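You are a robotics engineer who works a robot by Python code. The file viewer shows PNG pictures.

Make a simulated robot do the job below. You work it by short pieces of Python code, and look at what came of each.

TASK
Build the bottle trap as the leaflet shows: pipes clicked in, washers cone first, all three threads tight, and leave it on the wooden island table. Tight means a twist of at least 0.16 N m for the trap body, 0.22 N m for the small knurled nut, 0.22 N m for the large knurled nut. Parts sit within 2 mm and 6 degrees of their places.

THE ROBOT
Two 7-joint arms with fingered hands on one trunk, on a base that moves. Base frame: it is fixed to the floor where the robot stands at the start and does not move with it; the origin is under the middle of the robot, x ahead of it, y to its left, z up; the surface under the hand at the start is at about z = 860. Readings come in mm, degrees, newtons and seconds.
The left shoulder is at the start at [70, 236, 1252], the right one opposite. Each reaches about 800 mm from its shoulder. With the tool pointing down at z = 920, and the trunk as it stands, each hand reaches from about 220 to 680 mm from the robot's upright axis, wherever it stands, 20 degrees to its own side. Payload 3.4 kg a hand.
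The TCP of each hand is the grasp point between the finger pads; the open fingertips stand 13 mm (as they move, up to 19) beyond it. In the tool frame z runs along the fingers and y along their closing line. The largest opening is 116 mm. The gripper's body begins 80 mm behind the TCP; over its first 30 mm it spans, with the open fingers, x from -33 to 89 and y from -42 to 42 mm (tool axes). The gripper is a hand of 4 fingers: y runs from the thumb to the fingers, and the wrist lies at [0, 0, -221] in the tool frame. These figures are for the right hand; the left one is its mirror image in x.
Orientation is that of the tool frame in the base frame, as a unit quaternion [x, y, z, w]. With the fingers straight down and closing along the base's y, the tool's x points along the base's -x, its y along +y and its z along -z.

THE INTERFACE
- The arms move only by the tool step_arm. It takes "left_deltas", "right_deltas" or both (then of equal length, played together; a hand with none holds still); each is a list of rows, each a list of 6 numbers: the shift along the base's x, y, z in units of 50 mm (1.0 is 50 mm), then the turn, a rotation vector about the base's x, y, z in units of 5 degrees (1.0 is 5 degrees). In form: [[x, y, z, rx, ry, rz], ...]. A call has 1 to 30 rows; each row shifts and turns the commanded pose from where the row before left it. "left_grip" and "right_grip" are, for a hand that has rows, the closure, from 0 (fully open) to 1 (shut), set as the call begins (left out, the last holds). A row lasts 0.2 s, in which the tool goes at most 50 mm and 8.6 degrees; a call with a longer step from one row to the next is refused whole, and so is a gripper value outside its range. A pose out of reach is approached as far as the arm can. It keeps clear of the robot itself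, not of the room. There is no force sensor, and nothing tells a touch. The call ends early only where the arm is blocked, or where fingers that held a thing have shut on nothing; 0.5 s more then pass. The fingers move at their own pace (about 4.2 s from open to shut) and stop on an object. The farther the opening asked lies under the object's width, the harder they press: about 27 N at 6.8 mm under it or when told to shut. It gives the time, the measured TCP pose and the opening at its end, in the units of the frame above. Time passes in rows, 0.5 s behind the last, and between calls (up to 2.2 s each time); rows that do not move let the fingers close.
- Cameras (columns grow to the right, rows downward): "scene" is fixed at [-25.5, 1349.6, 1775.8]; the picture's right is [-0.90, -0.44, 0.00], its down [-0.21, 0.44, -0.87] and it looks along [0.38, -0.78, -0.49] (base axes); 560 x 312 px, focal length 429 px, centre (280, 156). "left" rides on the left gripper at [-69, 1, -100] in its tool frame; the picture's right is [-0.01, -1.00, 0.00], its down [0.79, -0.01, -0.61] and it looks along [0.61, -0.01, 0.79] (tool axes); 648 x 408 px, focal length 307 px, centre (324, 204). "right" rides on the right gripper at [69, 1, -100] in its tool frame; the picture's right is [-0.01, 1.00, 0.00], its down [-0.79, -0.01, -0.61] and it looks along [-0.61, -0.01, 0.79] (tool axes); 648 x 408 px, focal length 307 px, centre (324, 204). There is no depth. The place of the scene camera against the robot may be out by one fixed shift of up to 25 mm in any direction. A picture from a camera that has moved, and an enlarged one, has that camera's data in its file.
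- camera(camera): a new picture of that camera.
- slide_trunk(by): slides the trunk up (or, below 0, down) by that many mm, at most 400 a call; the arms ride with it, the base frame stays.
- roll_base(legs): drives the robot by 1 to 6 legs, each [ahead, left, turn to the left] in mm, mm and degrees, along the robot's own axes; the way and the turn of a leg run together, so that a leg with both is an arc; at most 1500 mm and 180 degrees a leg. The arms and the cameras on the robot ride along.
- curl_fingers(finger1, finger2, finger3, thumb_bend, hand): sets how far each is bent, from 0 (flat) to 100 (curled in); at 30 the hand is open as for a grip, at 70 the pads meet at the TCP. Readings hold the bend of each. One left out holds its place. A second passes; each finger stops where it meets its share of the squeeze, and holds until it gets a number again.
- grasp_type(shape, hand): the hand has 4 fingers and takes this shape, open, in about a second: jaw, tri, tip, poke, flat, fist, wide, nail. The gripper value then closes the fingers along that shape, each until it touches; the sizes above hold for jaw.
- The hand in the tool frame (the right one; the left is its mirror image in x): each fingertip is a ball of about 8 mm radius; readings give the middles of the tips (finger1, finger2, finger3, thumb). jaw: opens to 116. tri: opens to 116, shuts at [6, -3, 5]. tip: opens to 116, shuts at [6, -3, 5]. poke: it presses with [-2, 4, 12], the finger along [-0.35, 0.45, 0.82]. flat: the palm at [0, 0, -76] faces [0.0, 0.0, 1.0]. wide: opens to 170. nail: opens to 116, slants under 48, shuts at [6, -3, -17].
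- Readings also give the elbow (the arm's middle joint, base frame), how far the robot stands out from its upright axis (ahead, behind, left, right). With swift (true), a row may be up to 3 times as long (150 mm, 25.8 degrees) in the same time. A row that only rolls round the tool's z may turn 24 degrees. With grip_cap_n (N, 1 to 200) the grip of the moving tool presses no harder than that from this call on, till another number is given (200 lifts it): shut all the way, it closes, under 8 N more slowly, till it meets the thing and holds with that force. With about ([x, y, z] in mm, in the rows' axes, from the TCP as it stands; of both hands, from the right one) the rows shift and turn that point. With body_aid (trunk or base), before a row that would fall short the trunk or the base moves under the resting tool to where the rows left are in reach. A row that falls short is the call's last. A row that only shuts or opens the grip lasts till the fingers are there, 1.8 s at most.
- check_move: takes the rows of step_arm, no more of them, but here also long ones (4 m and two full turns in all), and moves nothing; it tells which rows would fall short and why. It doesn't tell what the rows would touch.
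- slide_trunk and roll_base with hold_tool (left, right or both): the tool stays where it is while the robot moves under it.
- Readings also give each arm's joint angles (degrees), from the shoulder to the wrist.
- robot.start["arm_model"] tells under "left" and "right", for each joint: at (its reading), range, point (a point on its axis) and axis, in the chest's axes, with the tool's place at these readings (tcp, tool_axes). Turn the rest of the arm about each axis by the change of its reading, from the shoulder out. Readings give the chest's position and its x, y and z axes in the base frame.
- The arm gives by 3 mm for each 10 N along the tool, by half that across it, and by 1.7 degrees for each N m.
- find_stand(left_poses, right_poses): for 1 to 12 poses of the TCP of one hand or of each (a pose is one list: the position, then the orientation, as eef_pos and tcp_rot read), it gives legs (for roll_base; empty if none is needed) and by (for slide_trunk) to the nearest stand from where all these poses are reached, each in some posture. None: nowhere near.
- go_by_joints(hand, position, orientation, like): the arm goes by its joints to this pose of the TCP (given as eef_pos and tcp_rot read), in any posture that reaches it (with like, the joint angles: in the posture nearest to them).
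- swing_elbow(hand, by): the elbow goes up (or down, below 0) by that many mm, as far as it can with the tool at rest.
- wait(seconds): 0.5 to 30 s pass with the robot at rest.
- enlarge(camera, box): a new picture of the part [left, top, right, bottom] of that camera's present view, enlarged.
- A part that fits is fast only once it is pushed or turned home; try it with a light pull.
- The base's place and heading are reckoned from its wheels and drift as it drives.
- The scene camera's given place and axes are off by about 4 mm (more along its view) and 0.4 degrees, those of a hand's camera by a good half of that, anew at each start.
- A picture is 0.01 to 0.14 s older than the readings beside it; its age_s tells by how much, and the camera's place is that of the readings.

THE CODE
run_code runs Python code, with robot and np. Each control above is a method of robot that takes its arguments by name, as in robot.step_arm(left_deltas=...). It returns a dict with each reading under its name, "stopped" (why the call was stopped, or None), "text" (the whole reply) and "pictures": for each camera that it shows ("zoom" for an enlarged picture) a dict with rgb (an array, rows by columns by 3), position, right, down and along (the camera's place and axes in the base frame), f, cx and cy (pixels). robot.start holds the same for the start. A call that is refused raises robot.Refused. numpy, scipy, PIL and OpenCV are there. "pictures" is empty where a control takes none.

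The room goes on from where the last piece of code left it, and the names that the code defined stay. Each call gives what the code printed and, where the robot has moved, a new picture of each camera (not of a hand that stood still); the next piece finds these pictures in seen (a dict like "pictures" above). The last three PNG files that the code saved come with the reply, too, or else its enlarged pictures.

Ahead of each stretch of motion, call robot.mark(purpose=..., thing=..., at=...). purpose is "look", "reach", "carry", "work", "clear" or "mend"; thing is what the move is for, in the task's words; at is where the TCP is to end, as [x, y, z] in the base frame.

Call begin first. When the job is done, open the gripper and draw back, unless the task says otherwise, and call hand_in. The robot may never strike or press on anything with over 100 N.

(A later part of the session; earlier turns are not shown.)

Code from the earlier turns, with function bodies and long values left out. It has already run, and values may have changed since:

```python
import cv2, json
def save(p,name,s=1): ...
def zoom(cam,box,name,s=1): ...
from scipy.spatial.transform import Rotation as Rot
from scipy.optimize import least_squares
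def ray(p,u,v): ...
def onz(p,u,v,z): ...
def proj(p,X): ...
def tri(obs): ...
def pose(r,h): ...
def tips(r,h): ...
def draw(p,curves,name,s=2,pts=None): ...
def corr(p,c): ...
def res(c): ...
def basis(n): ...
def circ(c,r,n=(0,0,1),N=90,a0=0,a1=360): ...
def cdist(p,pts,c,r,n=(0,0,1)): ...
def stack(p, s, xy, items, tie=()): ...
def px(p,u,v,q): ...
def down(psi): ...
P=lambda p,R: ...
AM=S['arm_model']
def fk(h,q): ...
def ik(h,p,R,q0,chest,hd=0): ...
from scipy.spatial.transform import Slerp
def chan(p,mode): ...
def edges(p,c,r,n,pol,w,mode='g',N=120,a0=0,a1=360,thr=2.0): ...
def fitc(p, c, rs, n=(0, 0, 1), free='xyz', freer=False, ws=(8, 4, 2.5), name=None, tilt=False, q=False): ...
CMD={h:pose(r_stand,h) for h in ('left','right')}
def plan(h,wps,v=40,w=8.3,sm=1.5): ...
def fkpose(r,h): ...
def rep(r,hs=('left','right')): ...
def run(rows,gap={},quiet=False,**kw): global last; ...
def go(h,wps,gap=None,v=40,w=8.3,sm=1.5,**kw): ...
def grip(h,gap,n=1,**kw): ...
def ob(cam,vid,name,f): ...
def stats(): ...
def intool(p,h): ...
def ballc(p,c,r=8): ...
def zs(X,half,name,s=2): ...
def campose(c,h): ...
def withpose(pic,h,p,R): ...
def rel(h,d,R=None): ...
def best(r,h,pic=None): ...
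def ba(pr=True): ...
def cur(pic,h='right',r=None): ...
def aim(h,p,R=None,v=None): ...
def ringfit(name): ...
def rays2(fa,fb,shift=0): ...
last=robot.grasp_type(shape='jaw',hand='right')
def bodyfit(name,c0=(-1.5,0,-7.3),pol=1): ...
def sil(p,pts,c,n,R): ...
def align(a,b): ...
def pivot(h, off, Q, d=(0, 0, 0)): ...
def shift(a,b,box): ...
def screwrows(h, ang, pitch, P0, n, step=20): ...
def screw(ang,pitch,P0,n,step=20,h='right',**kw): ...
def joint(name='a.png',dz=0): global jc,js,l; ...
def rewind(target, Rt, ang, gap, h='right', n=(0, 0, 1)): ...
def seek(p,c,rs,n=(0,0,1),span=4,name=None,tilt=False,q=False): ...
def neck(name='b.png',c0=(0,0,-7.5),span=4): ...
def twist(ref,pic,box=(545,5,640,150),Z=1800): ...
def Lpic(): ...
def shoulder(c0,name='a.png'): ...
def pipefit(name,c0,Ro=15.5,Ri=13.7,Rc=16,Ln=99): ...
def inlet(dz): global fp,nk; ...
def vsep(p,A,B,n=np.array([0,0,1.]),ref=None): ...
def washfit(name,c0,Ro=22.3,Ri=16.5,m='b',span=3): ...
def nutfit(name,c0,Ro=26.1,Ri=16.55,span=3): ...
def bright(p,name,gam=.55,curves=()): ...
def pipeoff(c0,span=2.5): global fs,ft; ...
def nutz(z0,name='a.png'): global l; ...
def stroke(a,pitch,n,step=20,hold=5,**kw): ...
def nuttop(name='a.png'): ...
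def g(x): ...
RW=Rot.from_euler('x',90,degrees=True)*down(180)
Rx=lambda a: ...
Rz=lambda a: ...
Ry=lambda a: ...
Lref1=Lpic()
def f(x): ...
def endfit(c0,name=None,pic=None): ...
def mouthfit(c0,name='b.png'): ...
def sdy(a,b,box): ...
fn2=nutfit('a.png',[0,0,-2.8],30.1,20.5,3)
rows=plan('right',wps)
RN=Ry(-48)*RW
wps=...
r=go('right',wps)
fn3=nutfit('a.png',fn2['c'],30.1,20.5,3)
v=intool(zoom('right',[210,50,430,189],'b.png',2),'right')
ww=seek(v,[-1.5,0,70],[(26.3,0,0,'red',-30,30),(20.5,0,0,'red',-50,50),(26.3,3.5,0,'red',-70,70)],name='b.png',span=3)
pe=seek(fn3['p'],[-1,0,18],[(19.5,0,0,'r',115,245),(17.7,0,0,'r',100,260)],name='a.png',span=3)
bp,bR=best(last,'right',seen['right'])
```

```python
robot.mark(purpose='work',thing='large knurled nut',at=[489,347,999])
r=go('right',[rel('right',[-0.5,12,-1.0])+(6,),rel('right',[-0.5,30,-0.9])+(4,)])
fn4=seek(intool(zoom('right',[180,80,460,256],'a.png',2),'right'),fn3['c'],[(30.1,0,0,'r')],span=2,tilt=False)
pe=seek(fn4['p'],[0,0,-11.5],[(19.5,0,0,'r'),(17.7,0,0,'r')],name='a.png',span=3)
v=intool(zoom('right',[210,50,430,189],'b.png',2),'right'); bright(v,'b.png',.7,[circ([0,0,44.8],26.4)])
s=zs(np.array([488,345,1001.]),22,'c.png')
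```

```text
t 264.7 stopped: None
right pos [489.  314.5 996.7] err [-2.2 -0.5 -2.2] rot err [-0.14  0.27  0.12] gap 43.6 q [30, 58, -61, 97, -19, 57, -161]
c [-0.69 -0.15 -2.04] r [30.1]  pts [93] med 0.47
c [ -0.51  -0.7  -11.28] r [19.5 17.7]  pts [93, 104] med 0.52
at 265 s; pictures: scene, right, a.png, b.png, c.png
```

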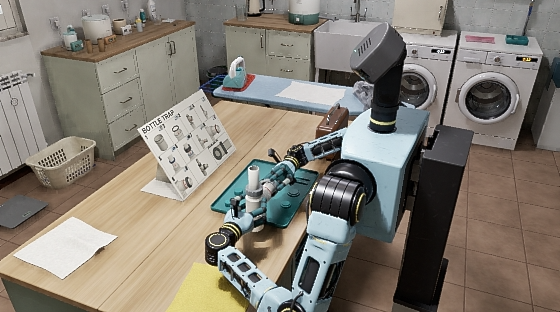

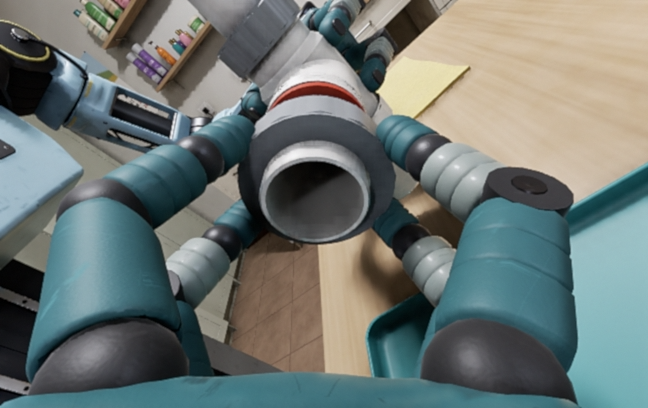

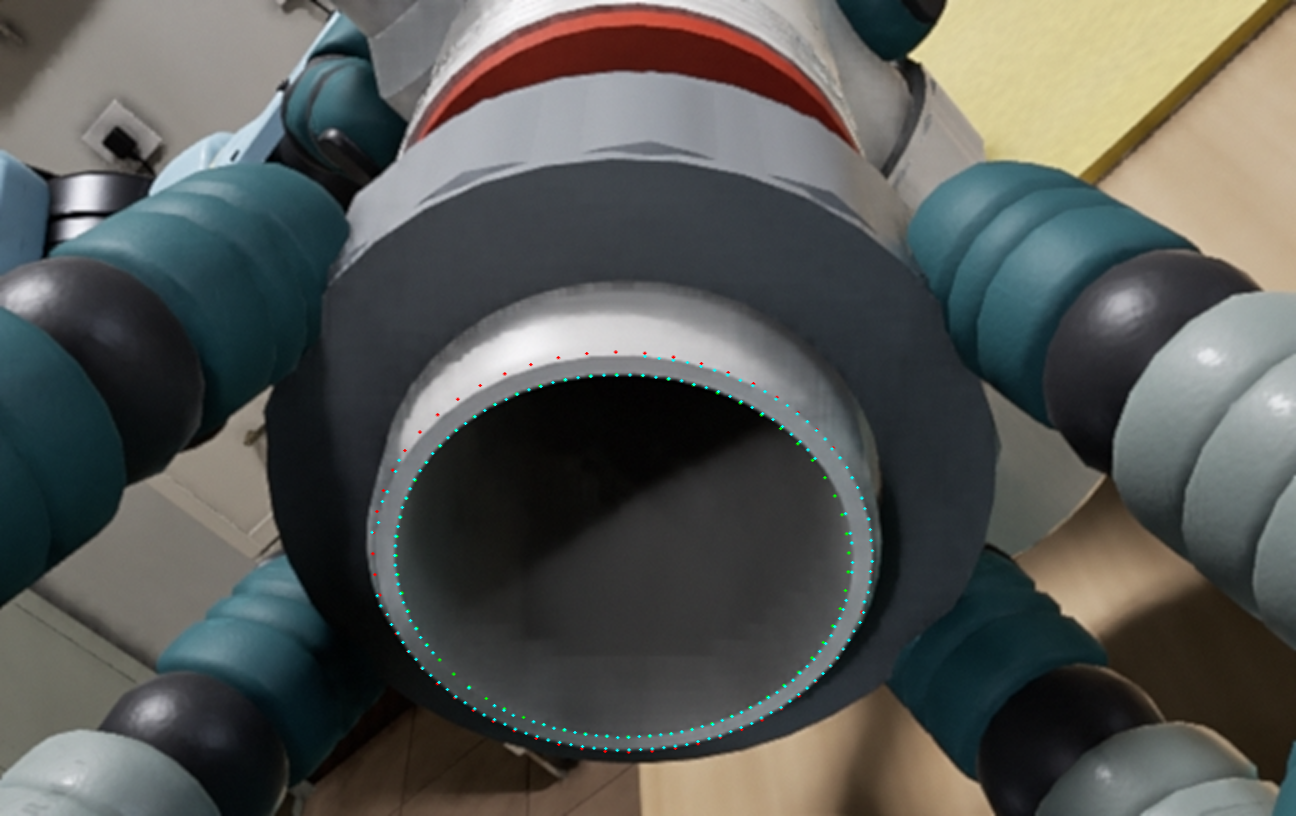

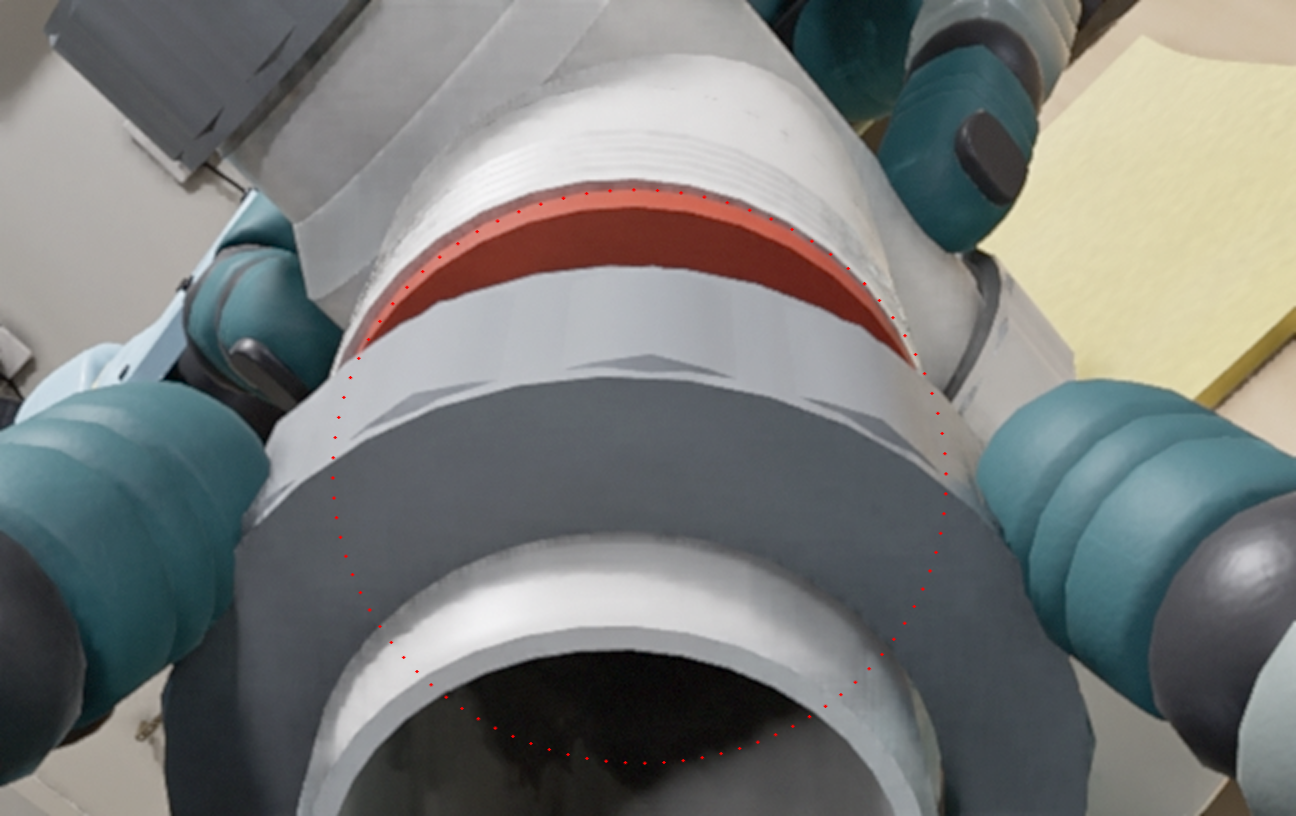

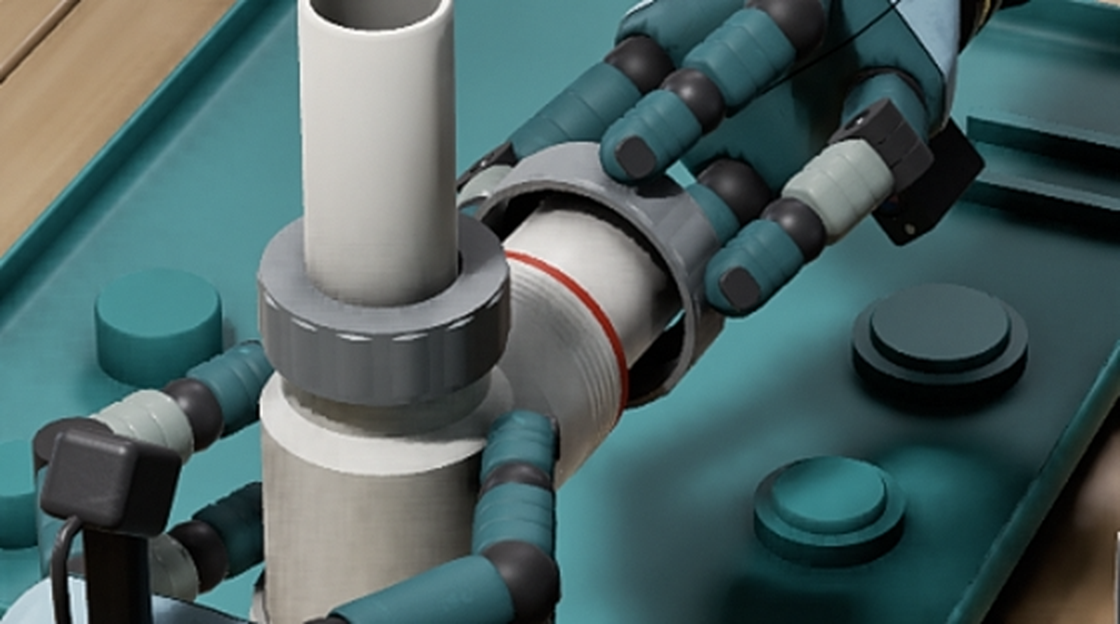

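```python
LP=(best(last,'left')[0],CMD['left'][1]);print(LP[0])
def Lset():
    return [withpose(robot.enlarge(camera='left',box=b)['pictures']['zoom'],'left',*LP) for b in ([0,0,225,142],[423,0,648,142],[0,110,225,252])]
def ldef(ref,now,q=False):
    Xs=[];obs=[]
    for k,(a,b) in enumerate(zip(ref,now)):
        A=cv2.cvtColor(a['rgb'].astype(np.uint8),cv2.COLOR_RGB2GRAY);B=cv2.cvtColor(b['rgb'].astype(np.uint8),cv2.COLOR_RGB2GRAY)
        m=np.zeros_like(A)
        if k==0: m[:,:420]=255
        elif k==1: m[:,130:]=255
        else: m[:170,:200]=255
        B=np.clip((B-B[m>0].mean())/B[m>0].std()*A[m>0].std()+A[m>0].mean(),0,255).astype(np.uint8)
        p0=cv2.goodFeaturesToTrack(A,150 if k<2 else 30,.03,8,mask=m);p1,st,er=cv2.calcOpticalFlowPyrLK(A,B,p0,None,winSize=(25,25),maxLevel=3)
        ok=(st[:,0]>0)&(er[:,0]<15);p0=p0[ok,0]+.5;p1=p1[ok,0]+.5;X=[]
        for u in p0:
            o,d=ray(a,*u);d=d/np.linalg.norm(d)
            t=min(2300,(o[2]-100)/max(-d[2],1e-3)) if k==1 else min((o[2]-(900 if u[0]<250+u[1]*.6 or k==2 else 863))/max(-d[2],1e-3),(LEAFX-o[0])/d[0] if (u[0]<250+u[1]*.6 or k==2) else 1400)
            X.append(o+t*d)
        Xs.append(np.array(X));obs.append(p1)
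    def f(x):
        Q=Rot.from_rotvec(np.radians(x[3:]))
        return np.concatenate([(proj(ref[k],Q.inv().apply(Xs[k]-LP[0]-x[:3])+LP[0])-obs[k]).ravel() for k in range(len(ref))])
    so=least_squares(f,np.zeros(6),loss='soft_l1',f_scale=.5)
    print('left shift',so.x[:3].round(2),'rot',so.x[3:].round(3).tolist(),'twist %.3f Nm'%(so.x[4]/1.7),'res',np.median(np.abs(so.fun)).round(2),[len(o) for o in obs]);return so.x
LEAFX=860
LR=Lset();ldef(LR,Lset());sN0=s
r=go('right',[rel('right',[0.1,22,0.6])+(6,),rel('right',[0.1,36,0.7])+(2.5,)])
ldef(LR,Lset())
v=intool(zoom('right',[130,55,510,295],'a.png',2),'right');bright(v,'a.png',.8)
fn5=seek(v,fn3['c'],[(30.1,0,0,'r')],span=2,tilt=False)
s=zs(np.array([488,345,1001.]),22,'c.png');print(sdy(sN0,s,(255,200,510,410)))
```

```text
[ 489.24  423.09 1001.73]
left shift [ 0. -0. -0.] rot [-0.0, 0.0, -0.0] twist 0.000 Nm res 0.0 [150, 150, 29]
t 267.6 stopped: None
right pos [489.  351.3 999.3] err [-2.3  0.3 -0.3] rot err [-0.14  0.27  0.12] gap 43.6 q [31, 54, -62, 99, -22, 52, -159]
left shift [-0.14  1.45  0.07] rot [-0.016, 0.018, -0.049] twist 0.010 Nm res 0.05 [106, 142, 29]
c [-0.67 -0.1  -2.48] r [30.1]  pts [74] med 0.23
[ 1.88 -2.1   2.06  0.92]
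at 268 s; pictures: scene, right, left, a.png, c.png
```

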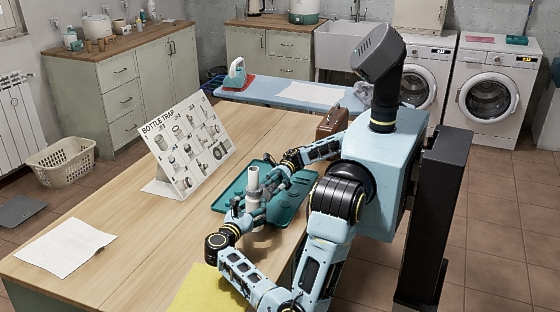

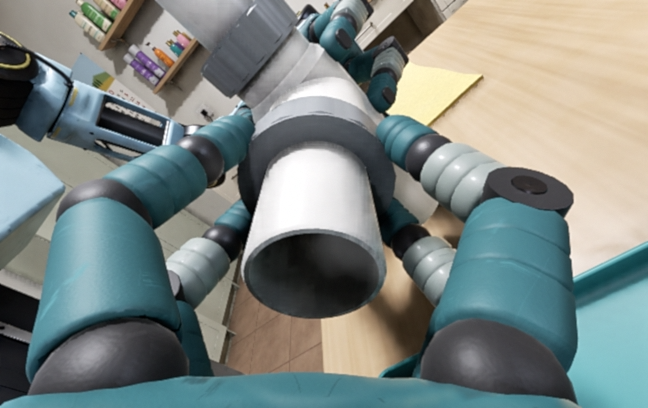

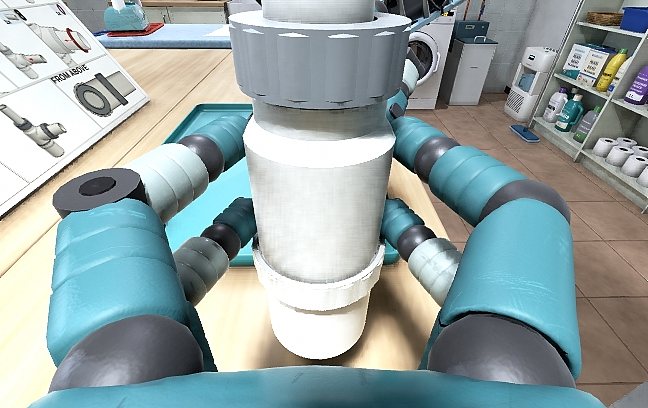

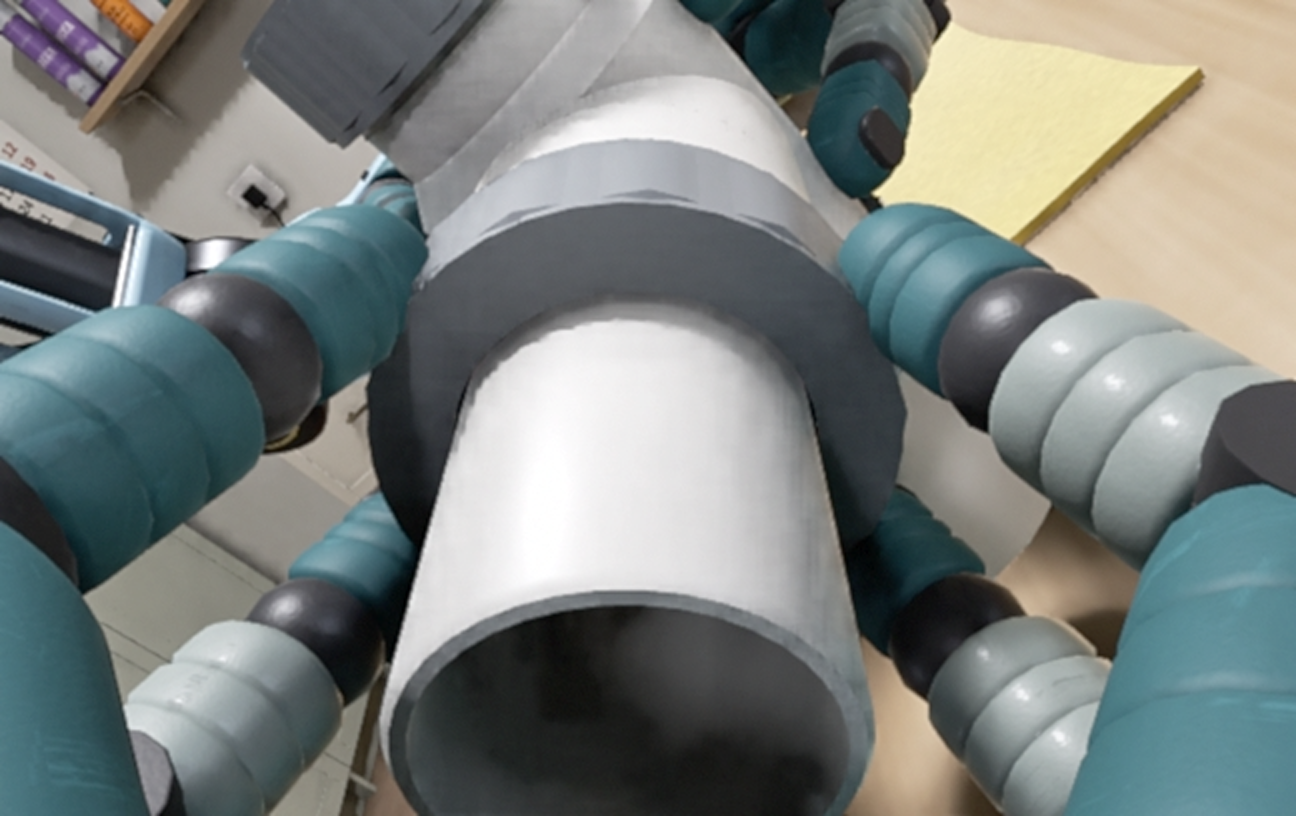

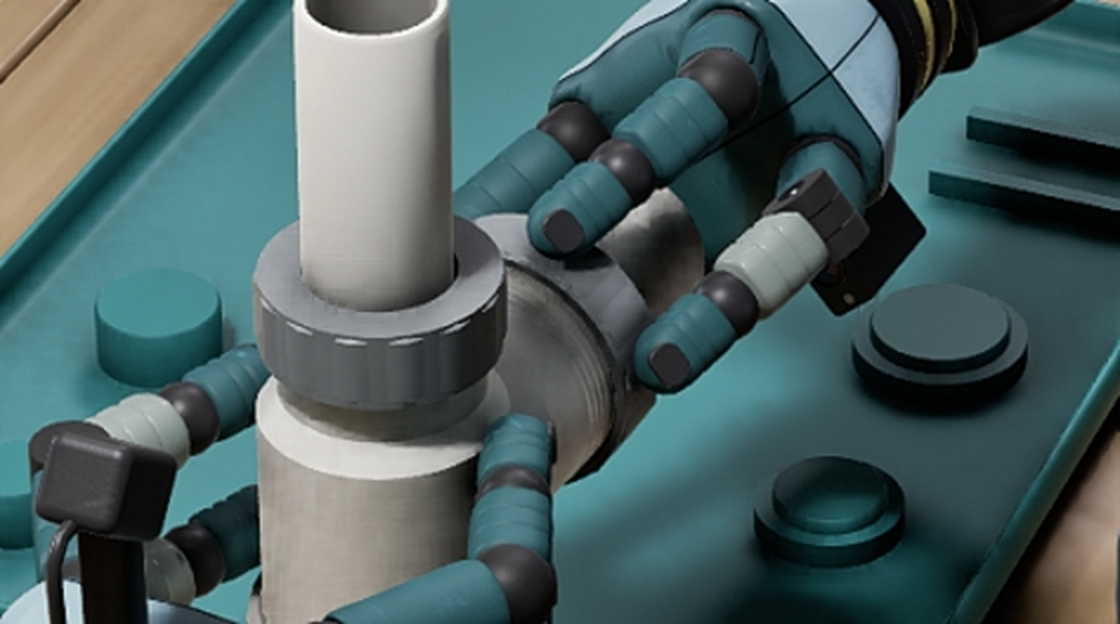

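```python
def nutstate(zp,zn=-2.8,name='a.png'):
    v=intool(zoom('right',[100,80,550,363],name,2),'right')
    a=seek(v,[0,-.2,zn],[(30.1,0,0,'r',-40,40),(30.1,0,0,'r',75,115),(30.1,0,0,'r',245,285),(20.5,0,0,'r',-60,60)],span=2.5,q=True)
    b=seek(v,[0,-.3,zp],[(19.5,0,0,'r'),(17.7,0,0,'r')],span=2.5,q=True)
    draw(v,[circ(a['c'],30.1,N=60),circ(a['c'],20.5,N=20,a0=-60,a1=60),circ(b['c'],17.7,N=60)],name,2)
    print('nut',a['c'],'pipe end',b['c'],'stands out %.2f'%(a['c'][2]-b['c'][2]));return a,b
ns0=nutstate(-44.5)
nO=np.array([0,-1.,0])
rows=screwrows('right',320,2.5,CMD['right'][0].copy(),nO,20);print(len(rows),robot.check_move(right_deltas=rows)['text'][:300])
print(last["right joints allow a turn about the tool's z of"])
```

```text
nut [-0.68 -0.12 -2.47] pipe end [ -1.84   0.06 -44.74] stands out 42.27
17 every row is in reach
right fingertips at the last pose, as now bent (base frame): [[518.0, 358.0, 1017.0], [516.0, 357.0, 979.0], [457.0, 358.0, 981.0], [460.0, 357.0, 1019.0]]
[360.0, -40.0]
at 268 s; pictures: scene, a.png
```

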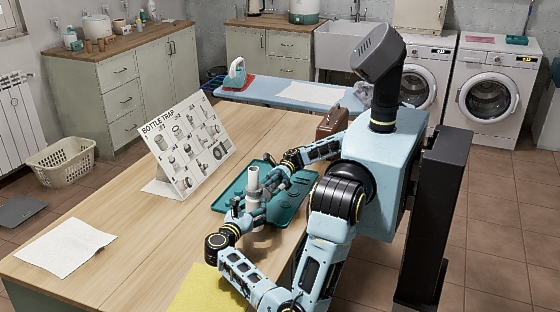

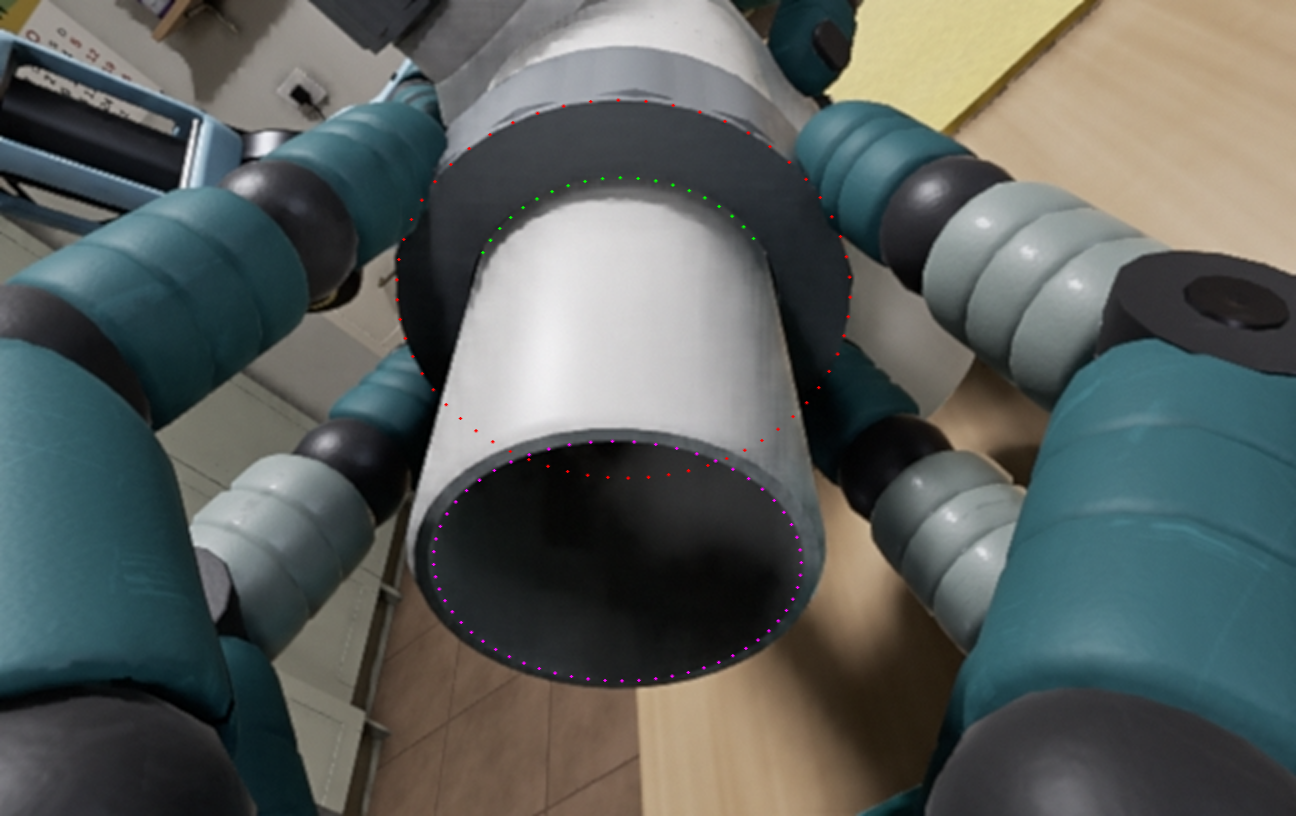

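```python
robot.mark(purpose='work',thing='large knurled nut',at=[489,353,999])
r=screw(320,2.5,CMD['right'][0].copy(),nO,18);TOT=320
ldef(LR,Lset());ns1=nutstate(-46.8)
s=zs(np.array([488,345,1001.]),22,'c.png');print(sdy(sN0,s,(255,200,510,410)))
print(shift(Lref1,Lpic(),(520,40,760,240)))
```

```text
t 272.0 stopped: None
right pos [488.3 352.4 998.5] err [-3.   -0.82 -1.1 ] rot err [ 0.05  0.24 -0.17] gap 43.3 q [81, 52, -127, 99, 27, 52, 126]
left shift [-0.25  1.21 -0.26] rot [0.016, 0.082, -0.112] twist 0.048 Nm res 0.05 [109, 131, 29]
nut [-0.75 -0.14 -2.32] pipe end [ -1.72  -0.38 -47.17] stands out 44.86
[ 1.48 -1.43  1.81  0.94]
[ 2.14 -0.14  0.95]
at 272 s; pictures: scene, right, left, a.png, c.png
```

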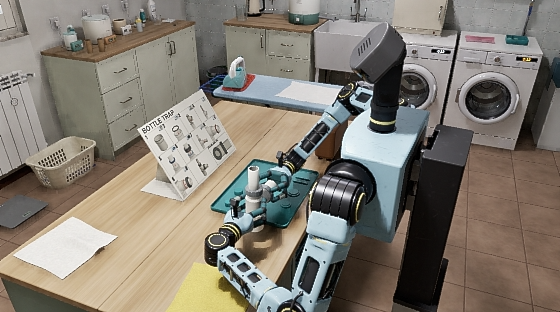

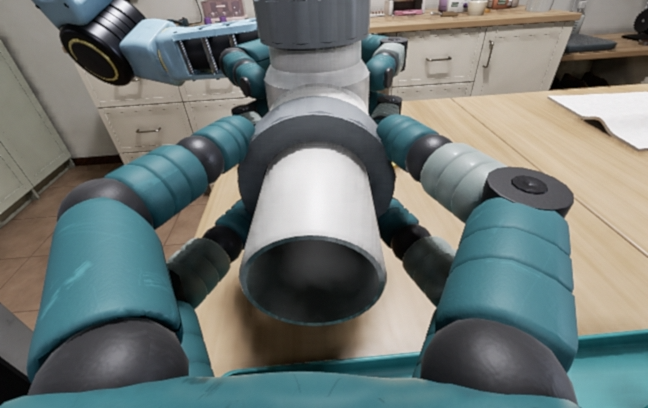

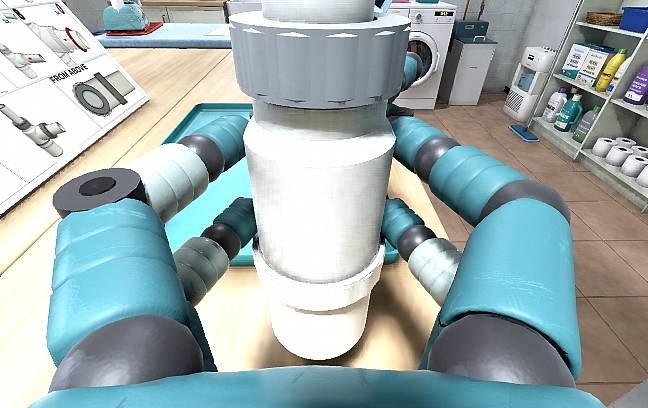

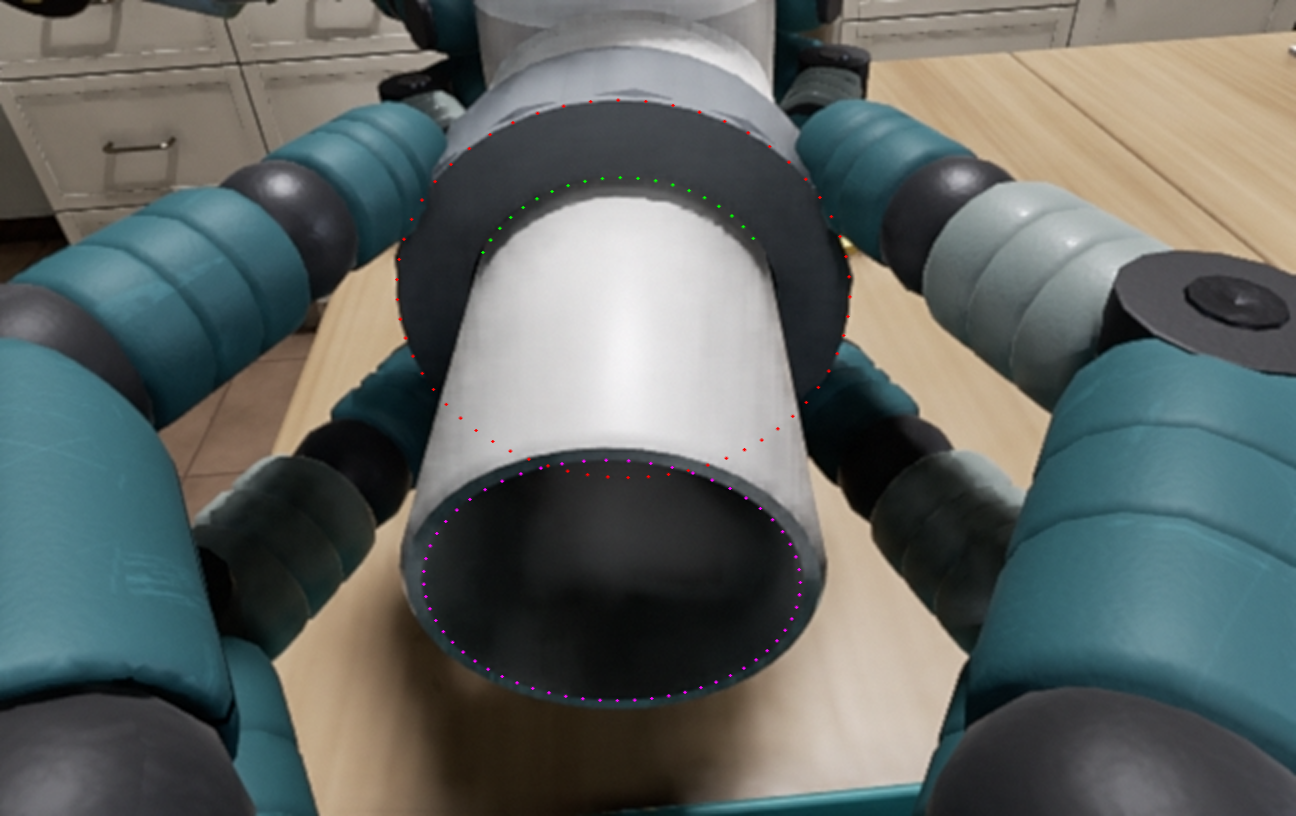

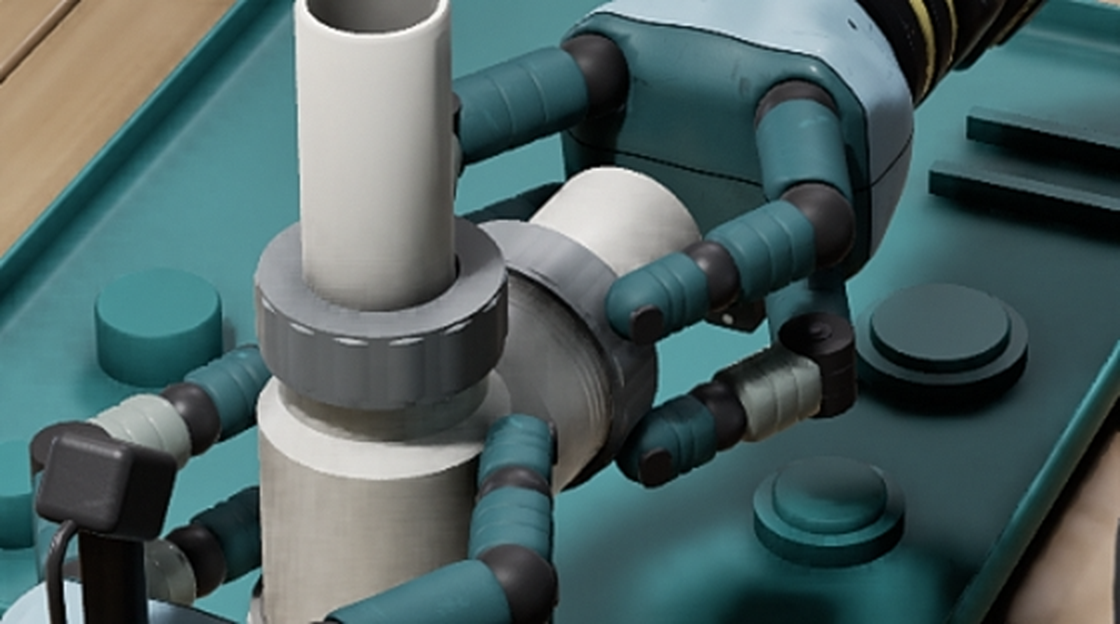

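```python
rows=screwrows('right',-320,0,CMD['right'][0],nO,23)
r=run({'right':[[0,-1.3/50,0,0,0,0]]*2+[[0.]*6]+rows},{'right':58})
ldef(LR,Lset());ns=nutstate(-47)
print(r['right_elbow'])
```

```text
t 276.2 stopped: None
right pos [487.7 348.8 998.2] err [-3.6  -1.82 -1.4 ] rot err [-0.14  0.12  0.12] gap 57.9 q [27, 53, -57, 98, -26, 53, -157]
left shift [ 0.04  0.12 -0.06] rot [0.009, 0.01, -0.006] twist 0.006 Nm res 0.03 [109, 142, 29]
nut [ 0.33  0.32 -1.18] pipe end [ -0.86   0.58 -45.67] stands out 44.49
[247.8, -37.8, 1094.2]
at 276 s; pictures: scene, right, left, a.png
```

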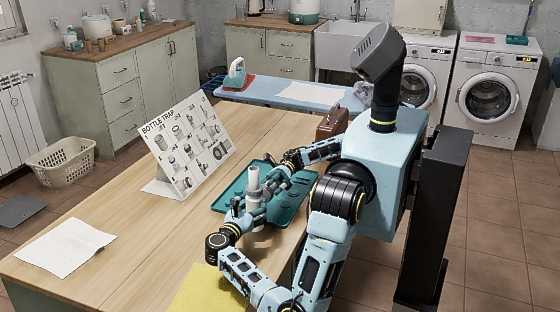

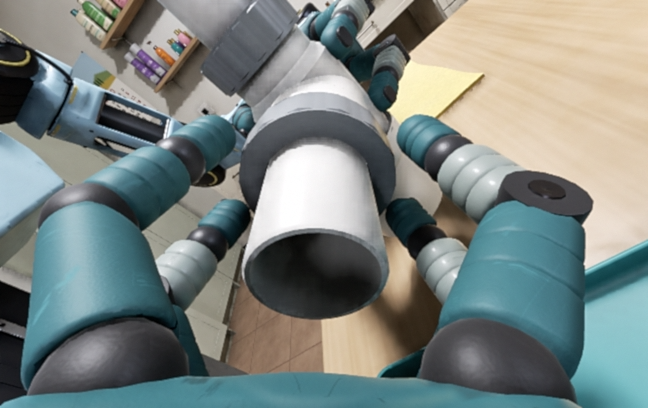

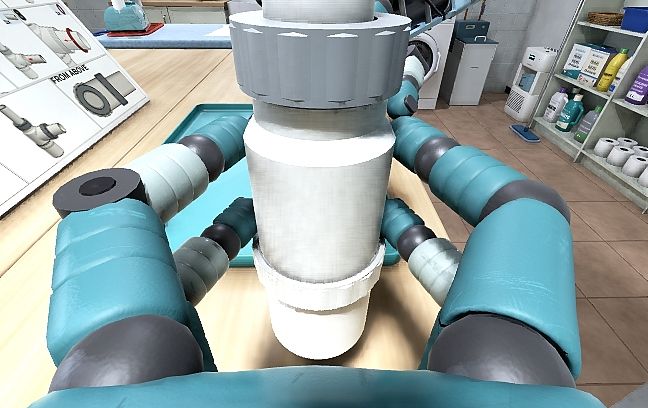

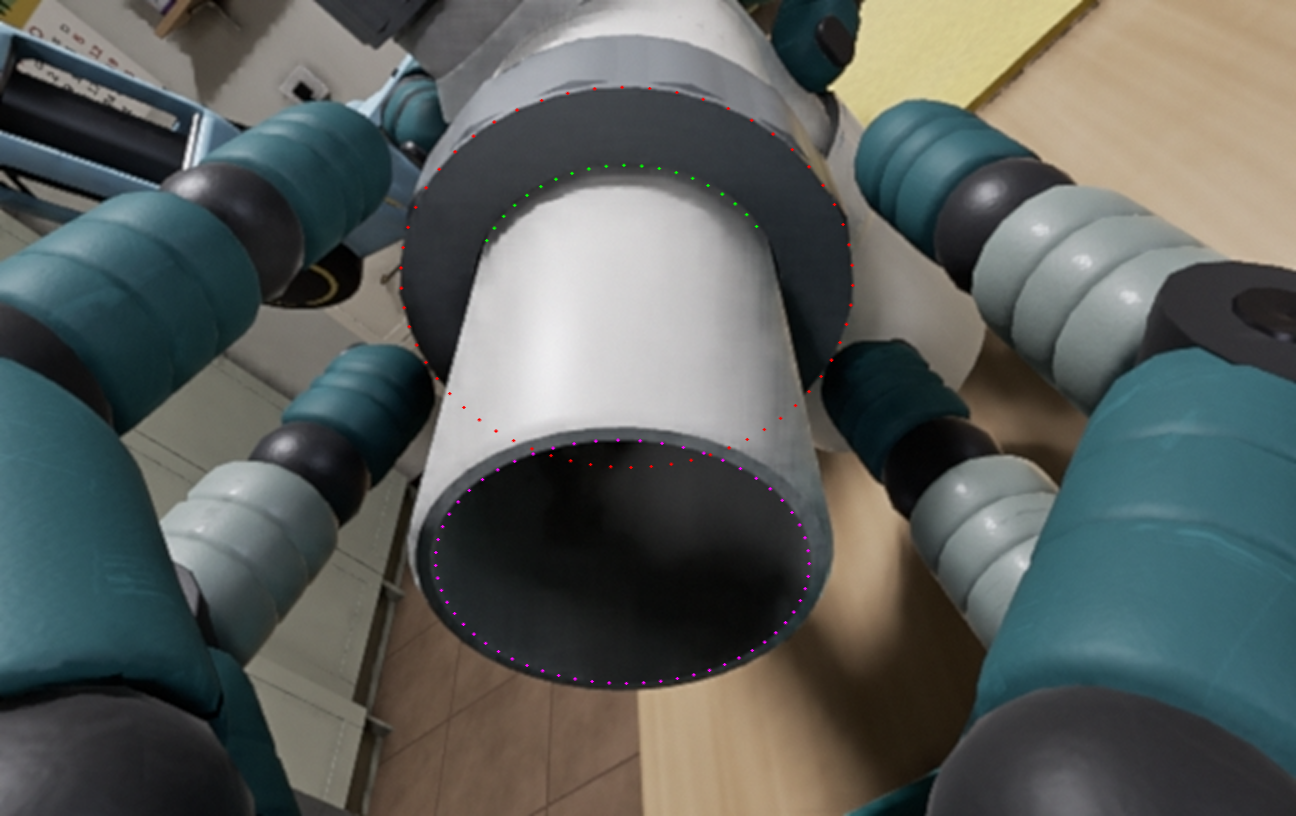

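```python
def regrip_turn(ns,ang,step=18,**kw):
    d=CMD['right'][1].apply(ns[0]['c']-[-0.7,-0.13,-2.6]);print('fix',d);assert np.linalg.norm(d)<4
    pre=[[*map(float,d/50),0,0,0]]+[[0.]*6]*4
    return run({'right':pre+screwrows('right',ang,2.5,CMD['right'][0].copy(),nO,step)},{'right':0},**kw)
def back(ang): return run({'right':[[0.]*6]*3+screwrows('right',-ang,0,CMD['right'][0],nO,23)},{'right':58})
r=regrip_turn(ns,320);TOT+=320
x=ldef(LR,Lset());ns2=nutstate(-49.2,name='b.png')
if abs(x[4])/1.7<.12:
    r=back(320);ldef(LR,Lset());ns=nutstate(-49)
```

```text
fix [1.02 1.42 0.46]
t 281.6 stopped: None
right pos [489.7 353.4 999. ] err [-2.62 -0.87 -1.06] rot err [-0.23  0.29 -0.23] gap 43.4 q [80, 52, -125, 99, 25, 52, 127]
left shift [ 0.56 -0.43  0.14] rot [-0.012, 0.054, 0.155] twist 0.032 Nm res 0.04 [101, 122, 29]
nut [-0.87  0.01 -3.43] pipe end [ -2.03   0.32 -50.24] stands out 46.82
t 286.5 stopped: None
right pos [489.2 353.9 999. ] err [-3.12 -0.37 -1.06] rot err [ 0.04 -0.16  0.11] gap 57.8 q [26, 52, -55, 99, -27, 53, -156]
left shift [0.34 0.24 0.3 ] rot [0.015, 0.005, -0.005] twist 0.003 Nm res 0.02 [113, 147, 29]
nut [-0.47  0.14 -3.35] pipe end [ -1.39   0.34 -50.09] stands out 46.74
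at 286 s; pictures: scene, right, left, b.png, a.png
```

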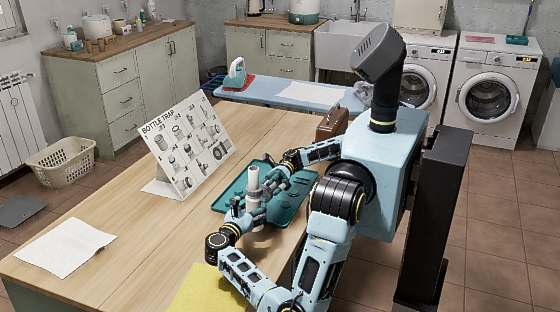

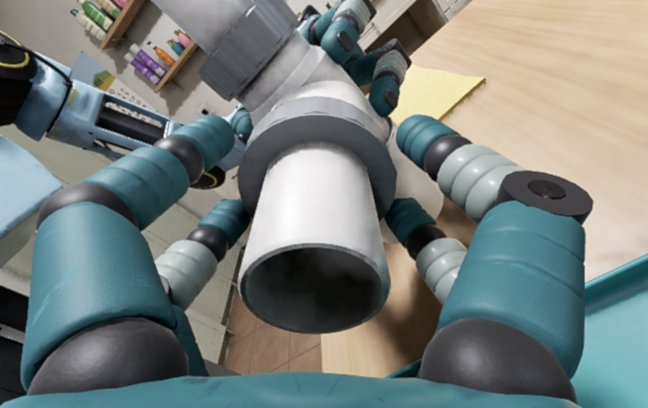

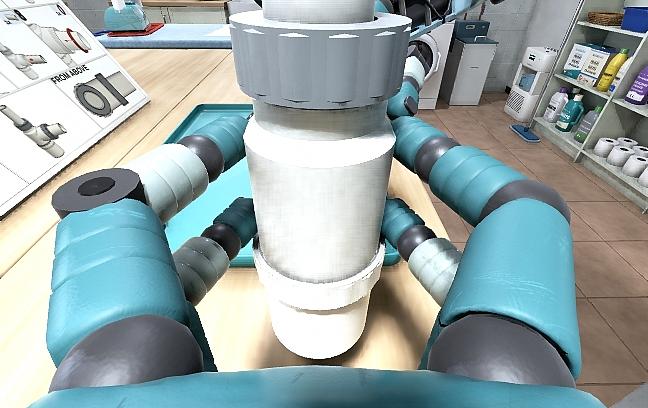

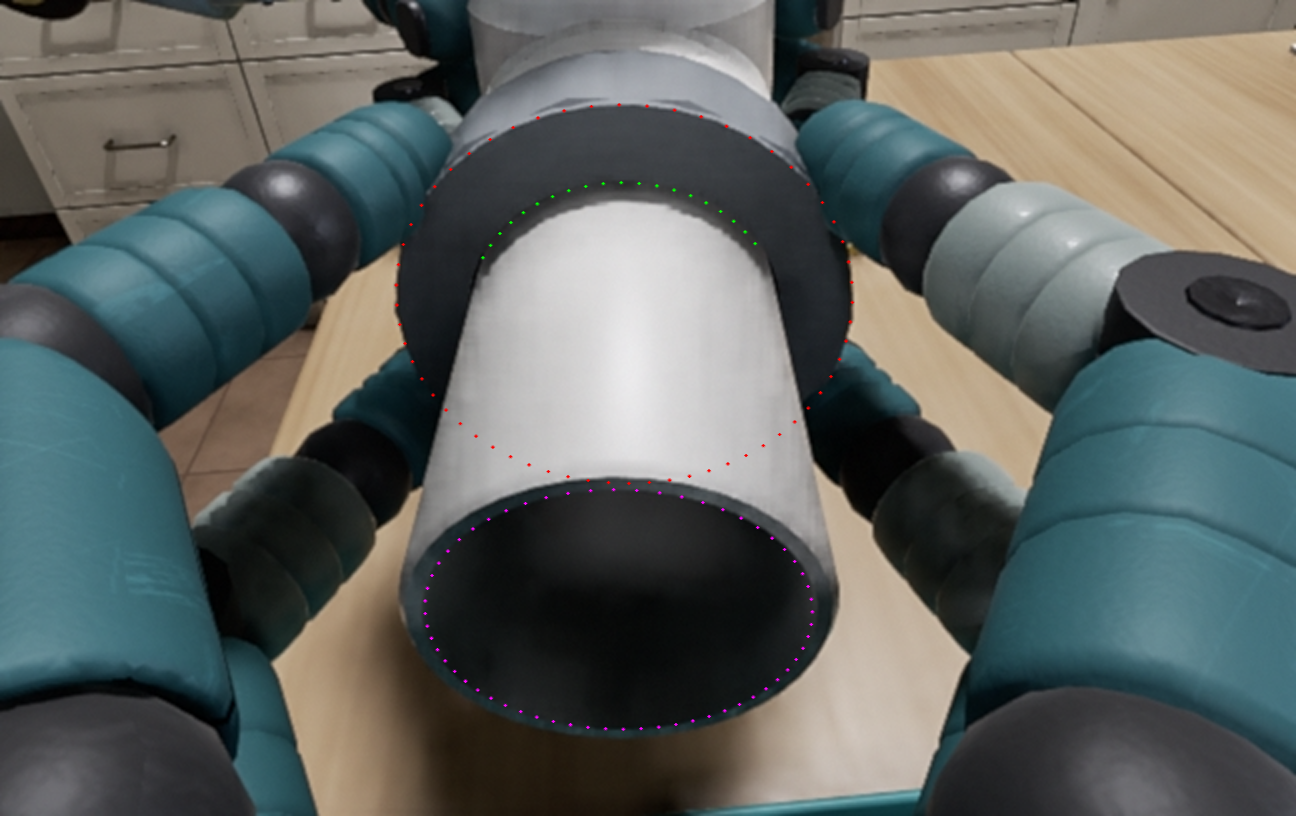

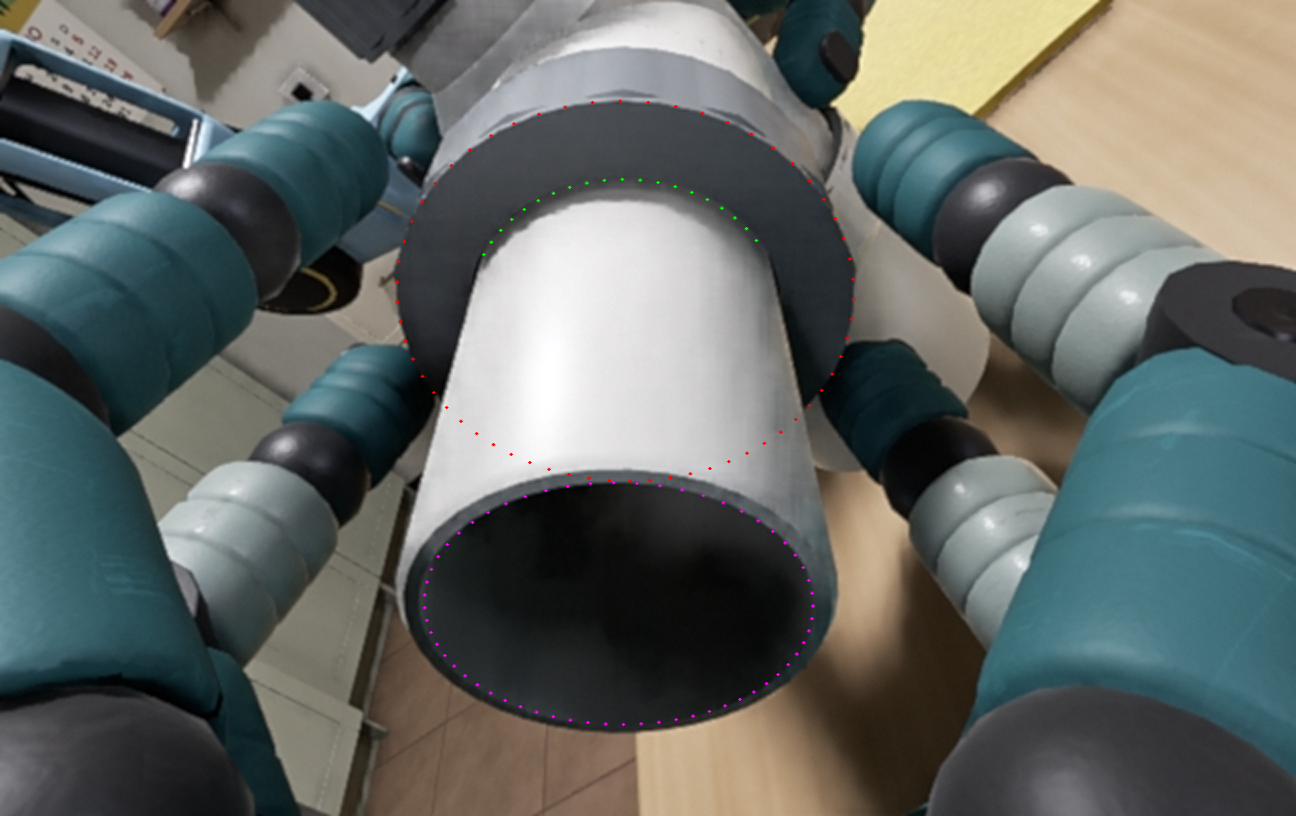

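```python
r=regrip_turn(ns,315);TOT+=315
x=ldef(LR,Lset());ns3=nutstate(-51.8,name='b.png')
if abs(x[4])/1.7<.12:
    r=back(230);LR2=Lset();ldef(LR,LR2);ns=nutstate(-51.8)
s=zs(np.array([488,345,1001.]),22,'c.png')
```

```text
fix [ 0.36 -0.75 -0.01]
t 292.7 stopped: None
right pos [489.3 356.8 999.1] err [-3.38  1.09 -0.96] rot err [ 0.    0.14 -0.11] gap 43.8 q [78, 52, -123, 98, 24, 52, 123]
left shift [ 0.53 -0.16  0.23] rot [0.042, 0.063, 0.127] twist 0.037 Nm res 0.04 [122, 134, 29]
nut [-3.71  0.02 -2.41] pipe end [ -2.1    0.04 -51.88] stands out 49.47
t 296.8 stopped: None
right pos [490.  354.8 998.8] err [-2.68 -0.91 -1.26] rot err [ 0.08 -0.05  0.49] gap 57.8 q [41, 55, -74, 98, -13, 50, -81]
left shift [0.24 0.24 0.34] rot [0.016, 0.007, -0.004] twist 0.004 Nm res 0.03 [115, 150, 29]
nut [-1.14  0.27 -1.56] pipe end [ -1.47   0.67 -50.92] stands out 49.36
at 297 s; pictures: scene, right, b.png, a.png, c.png
```

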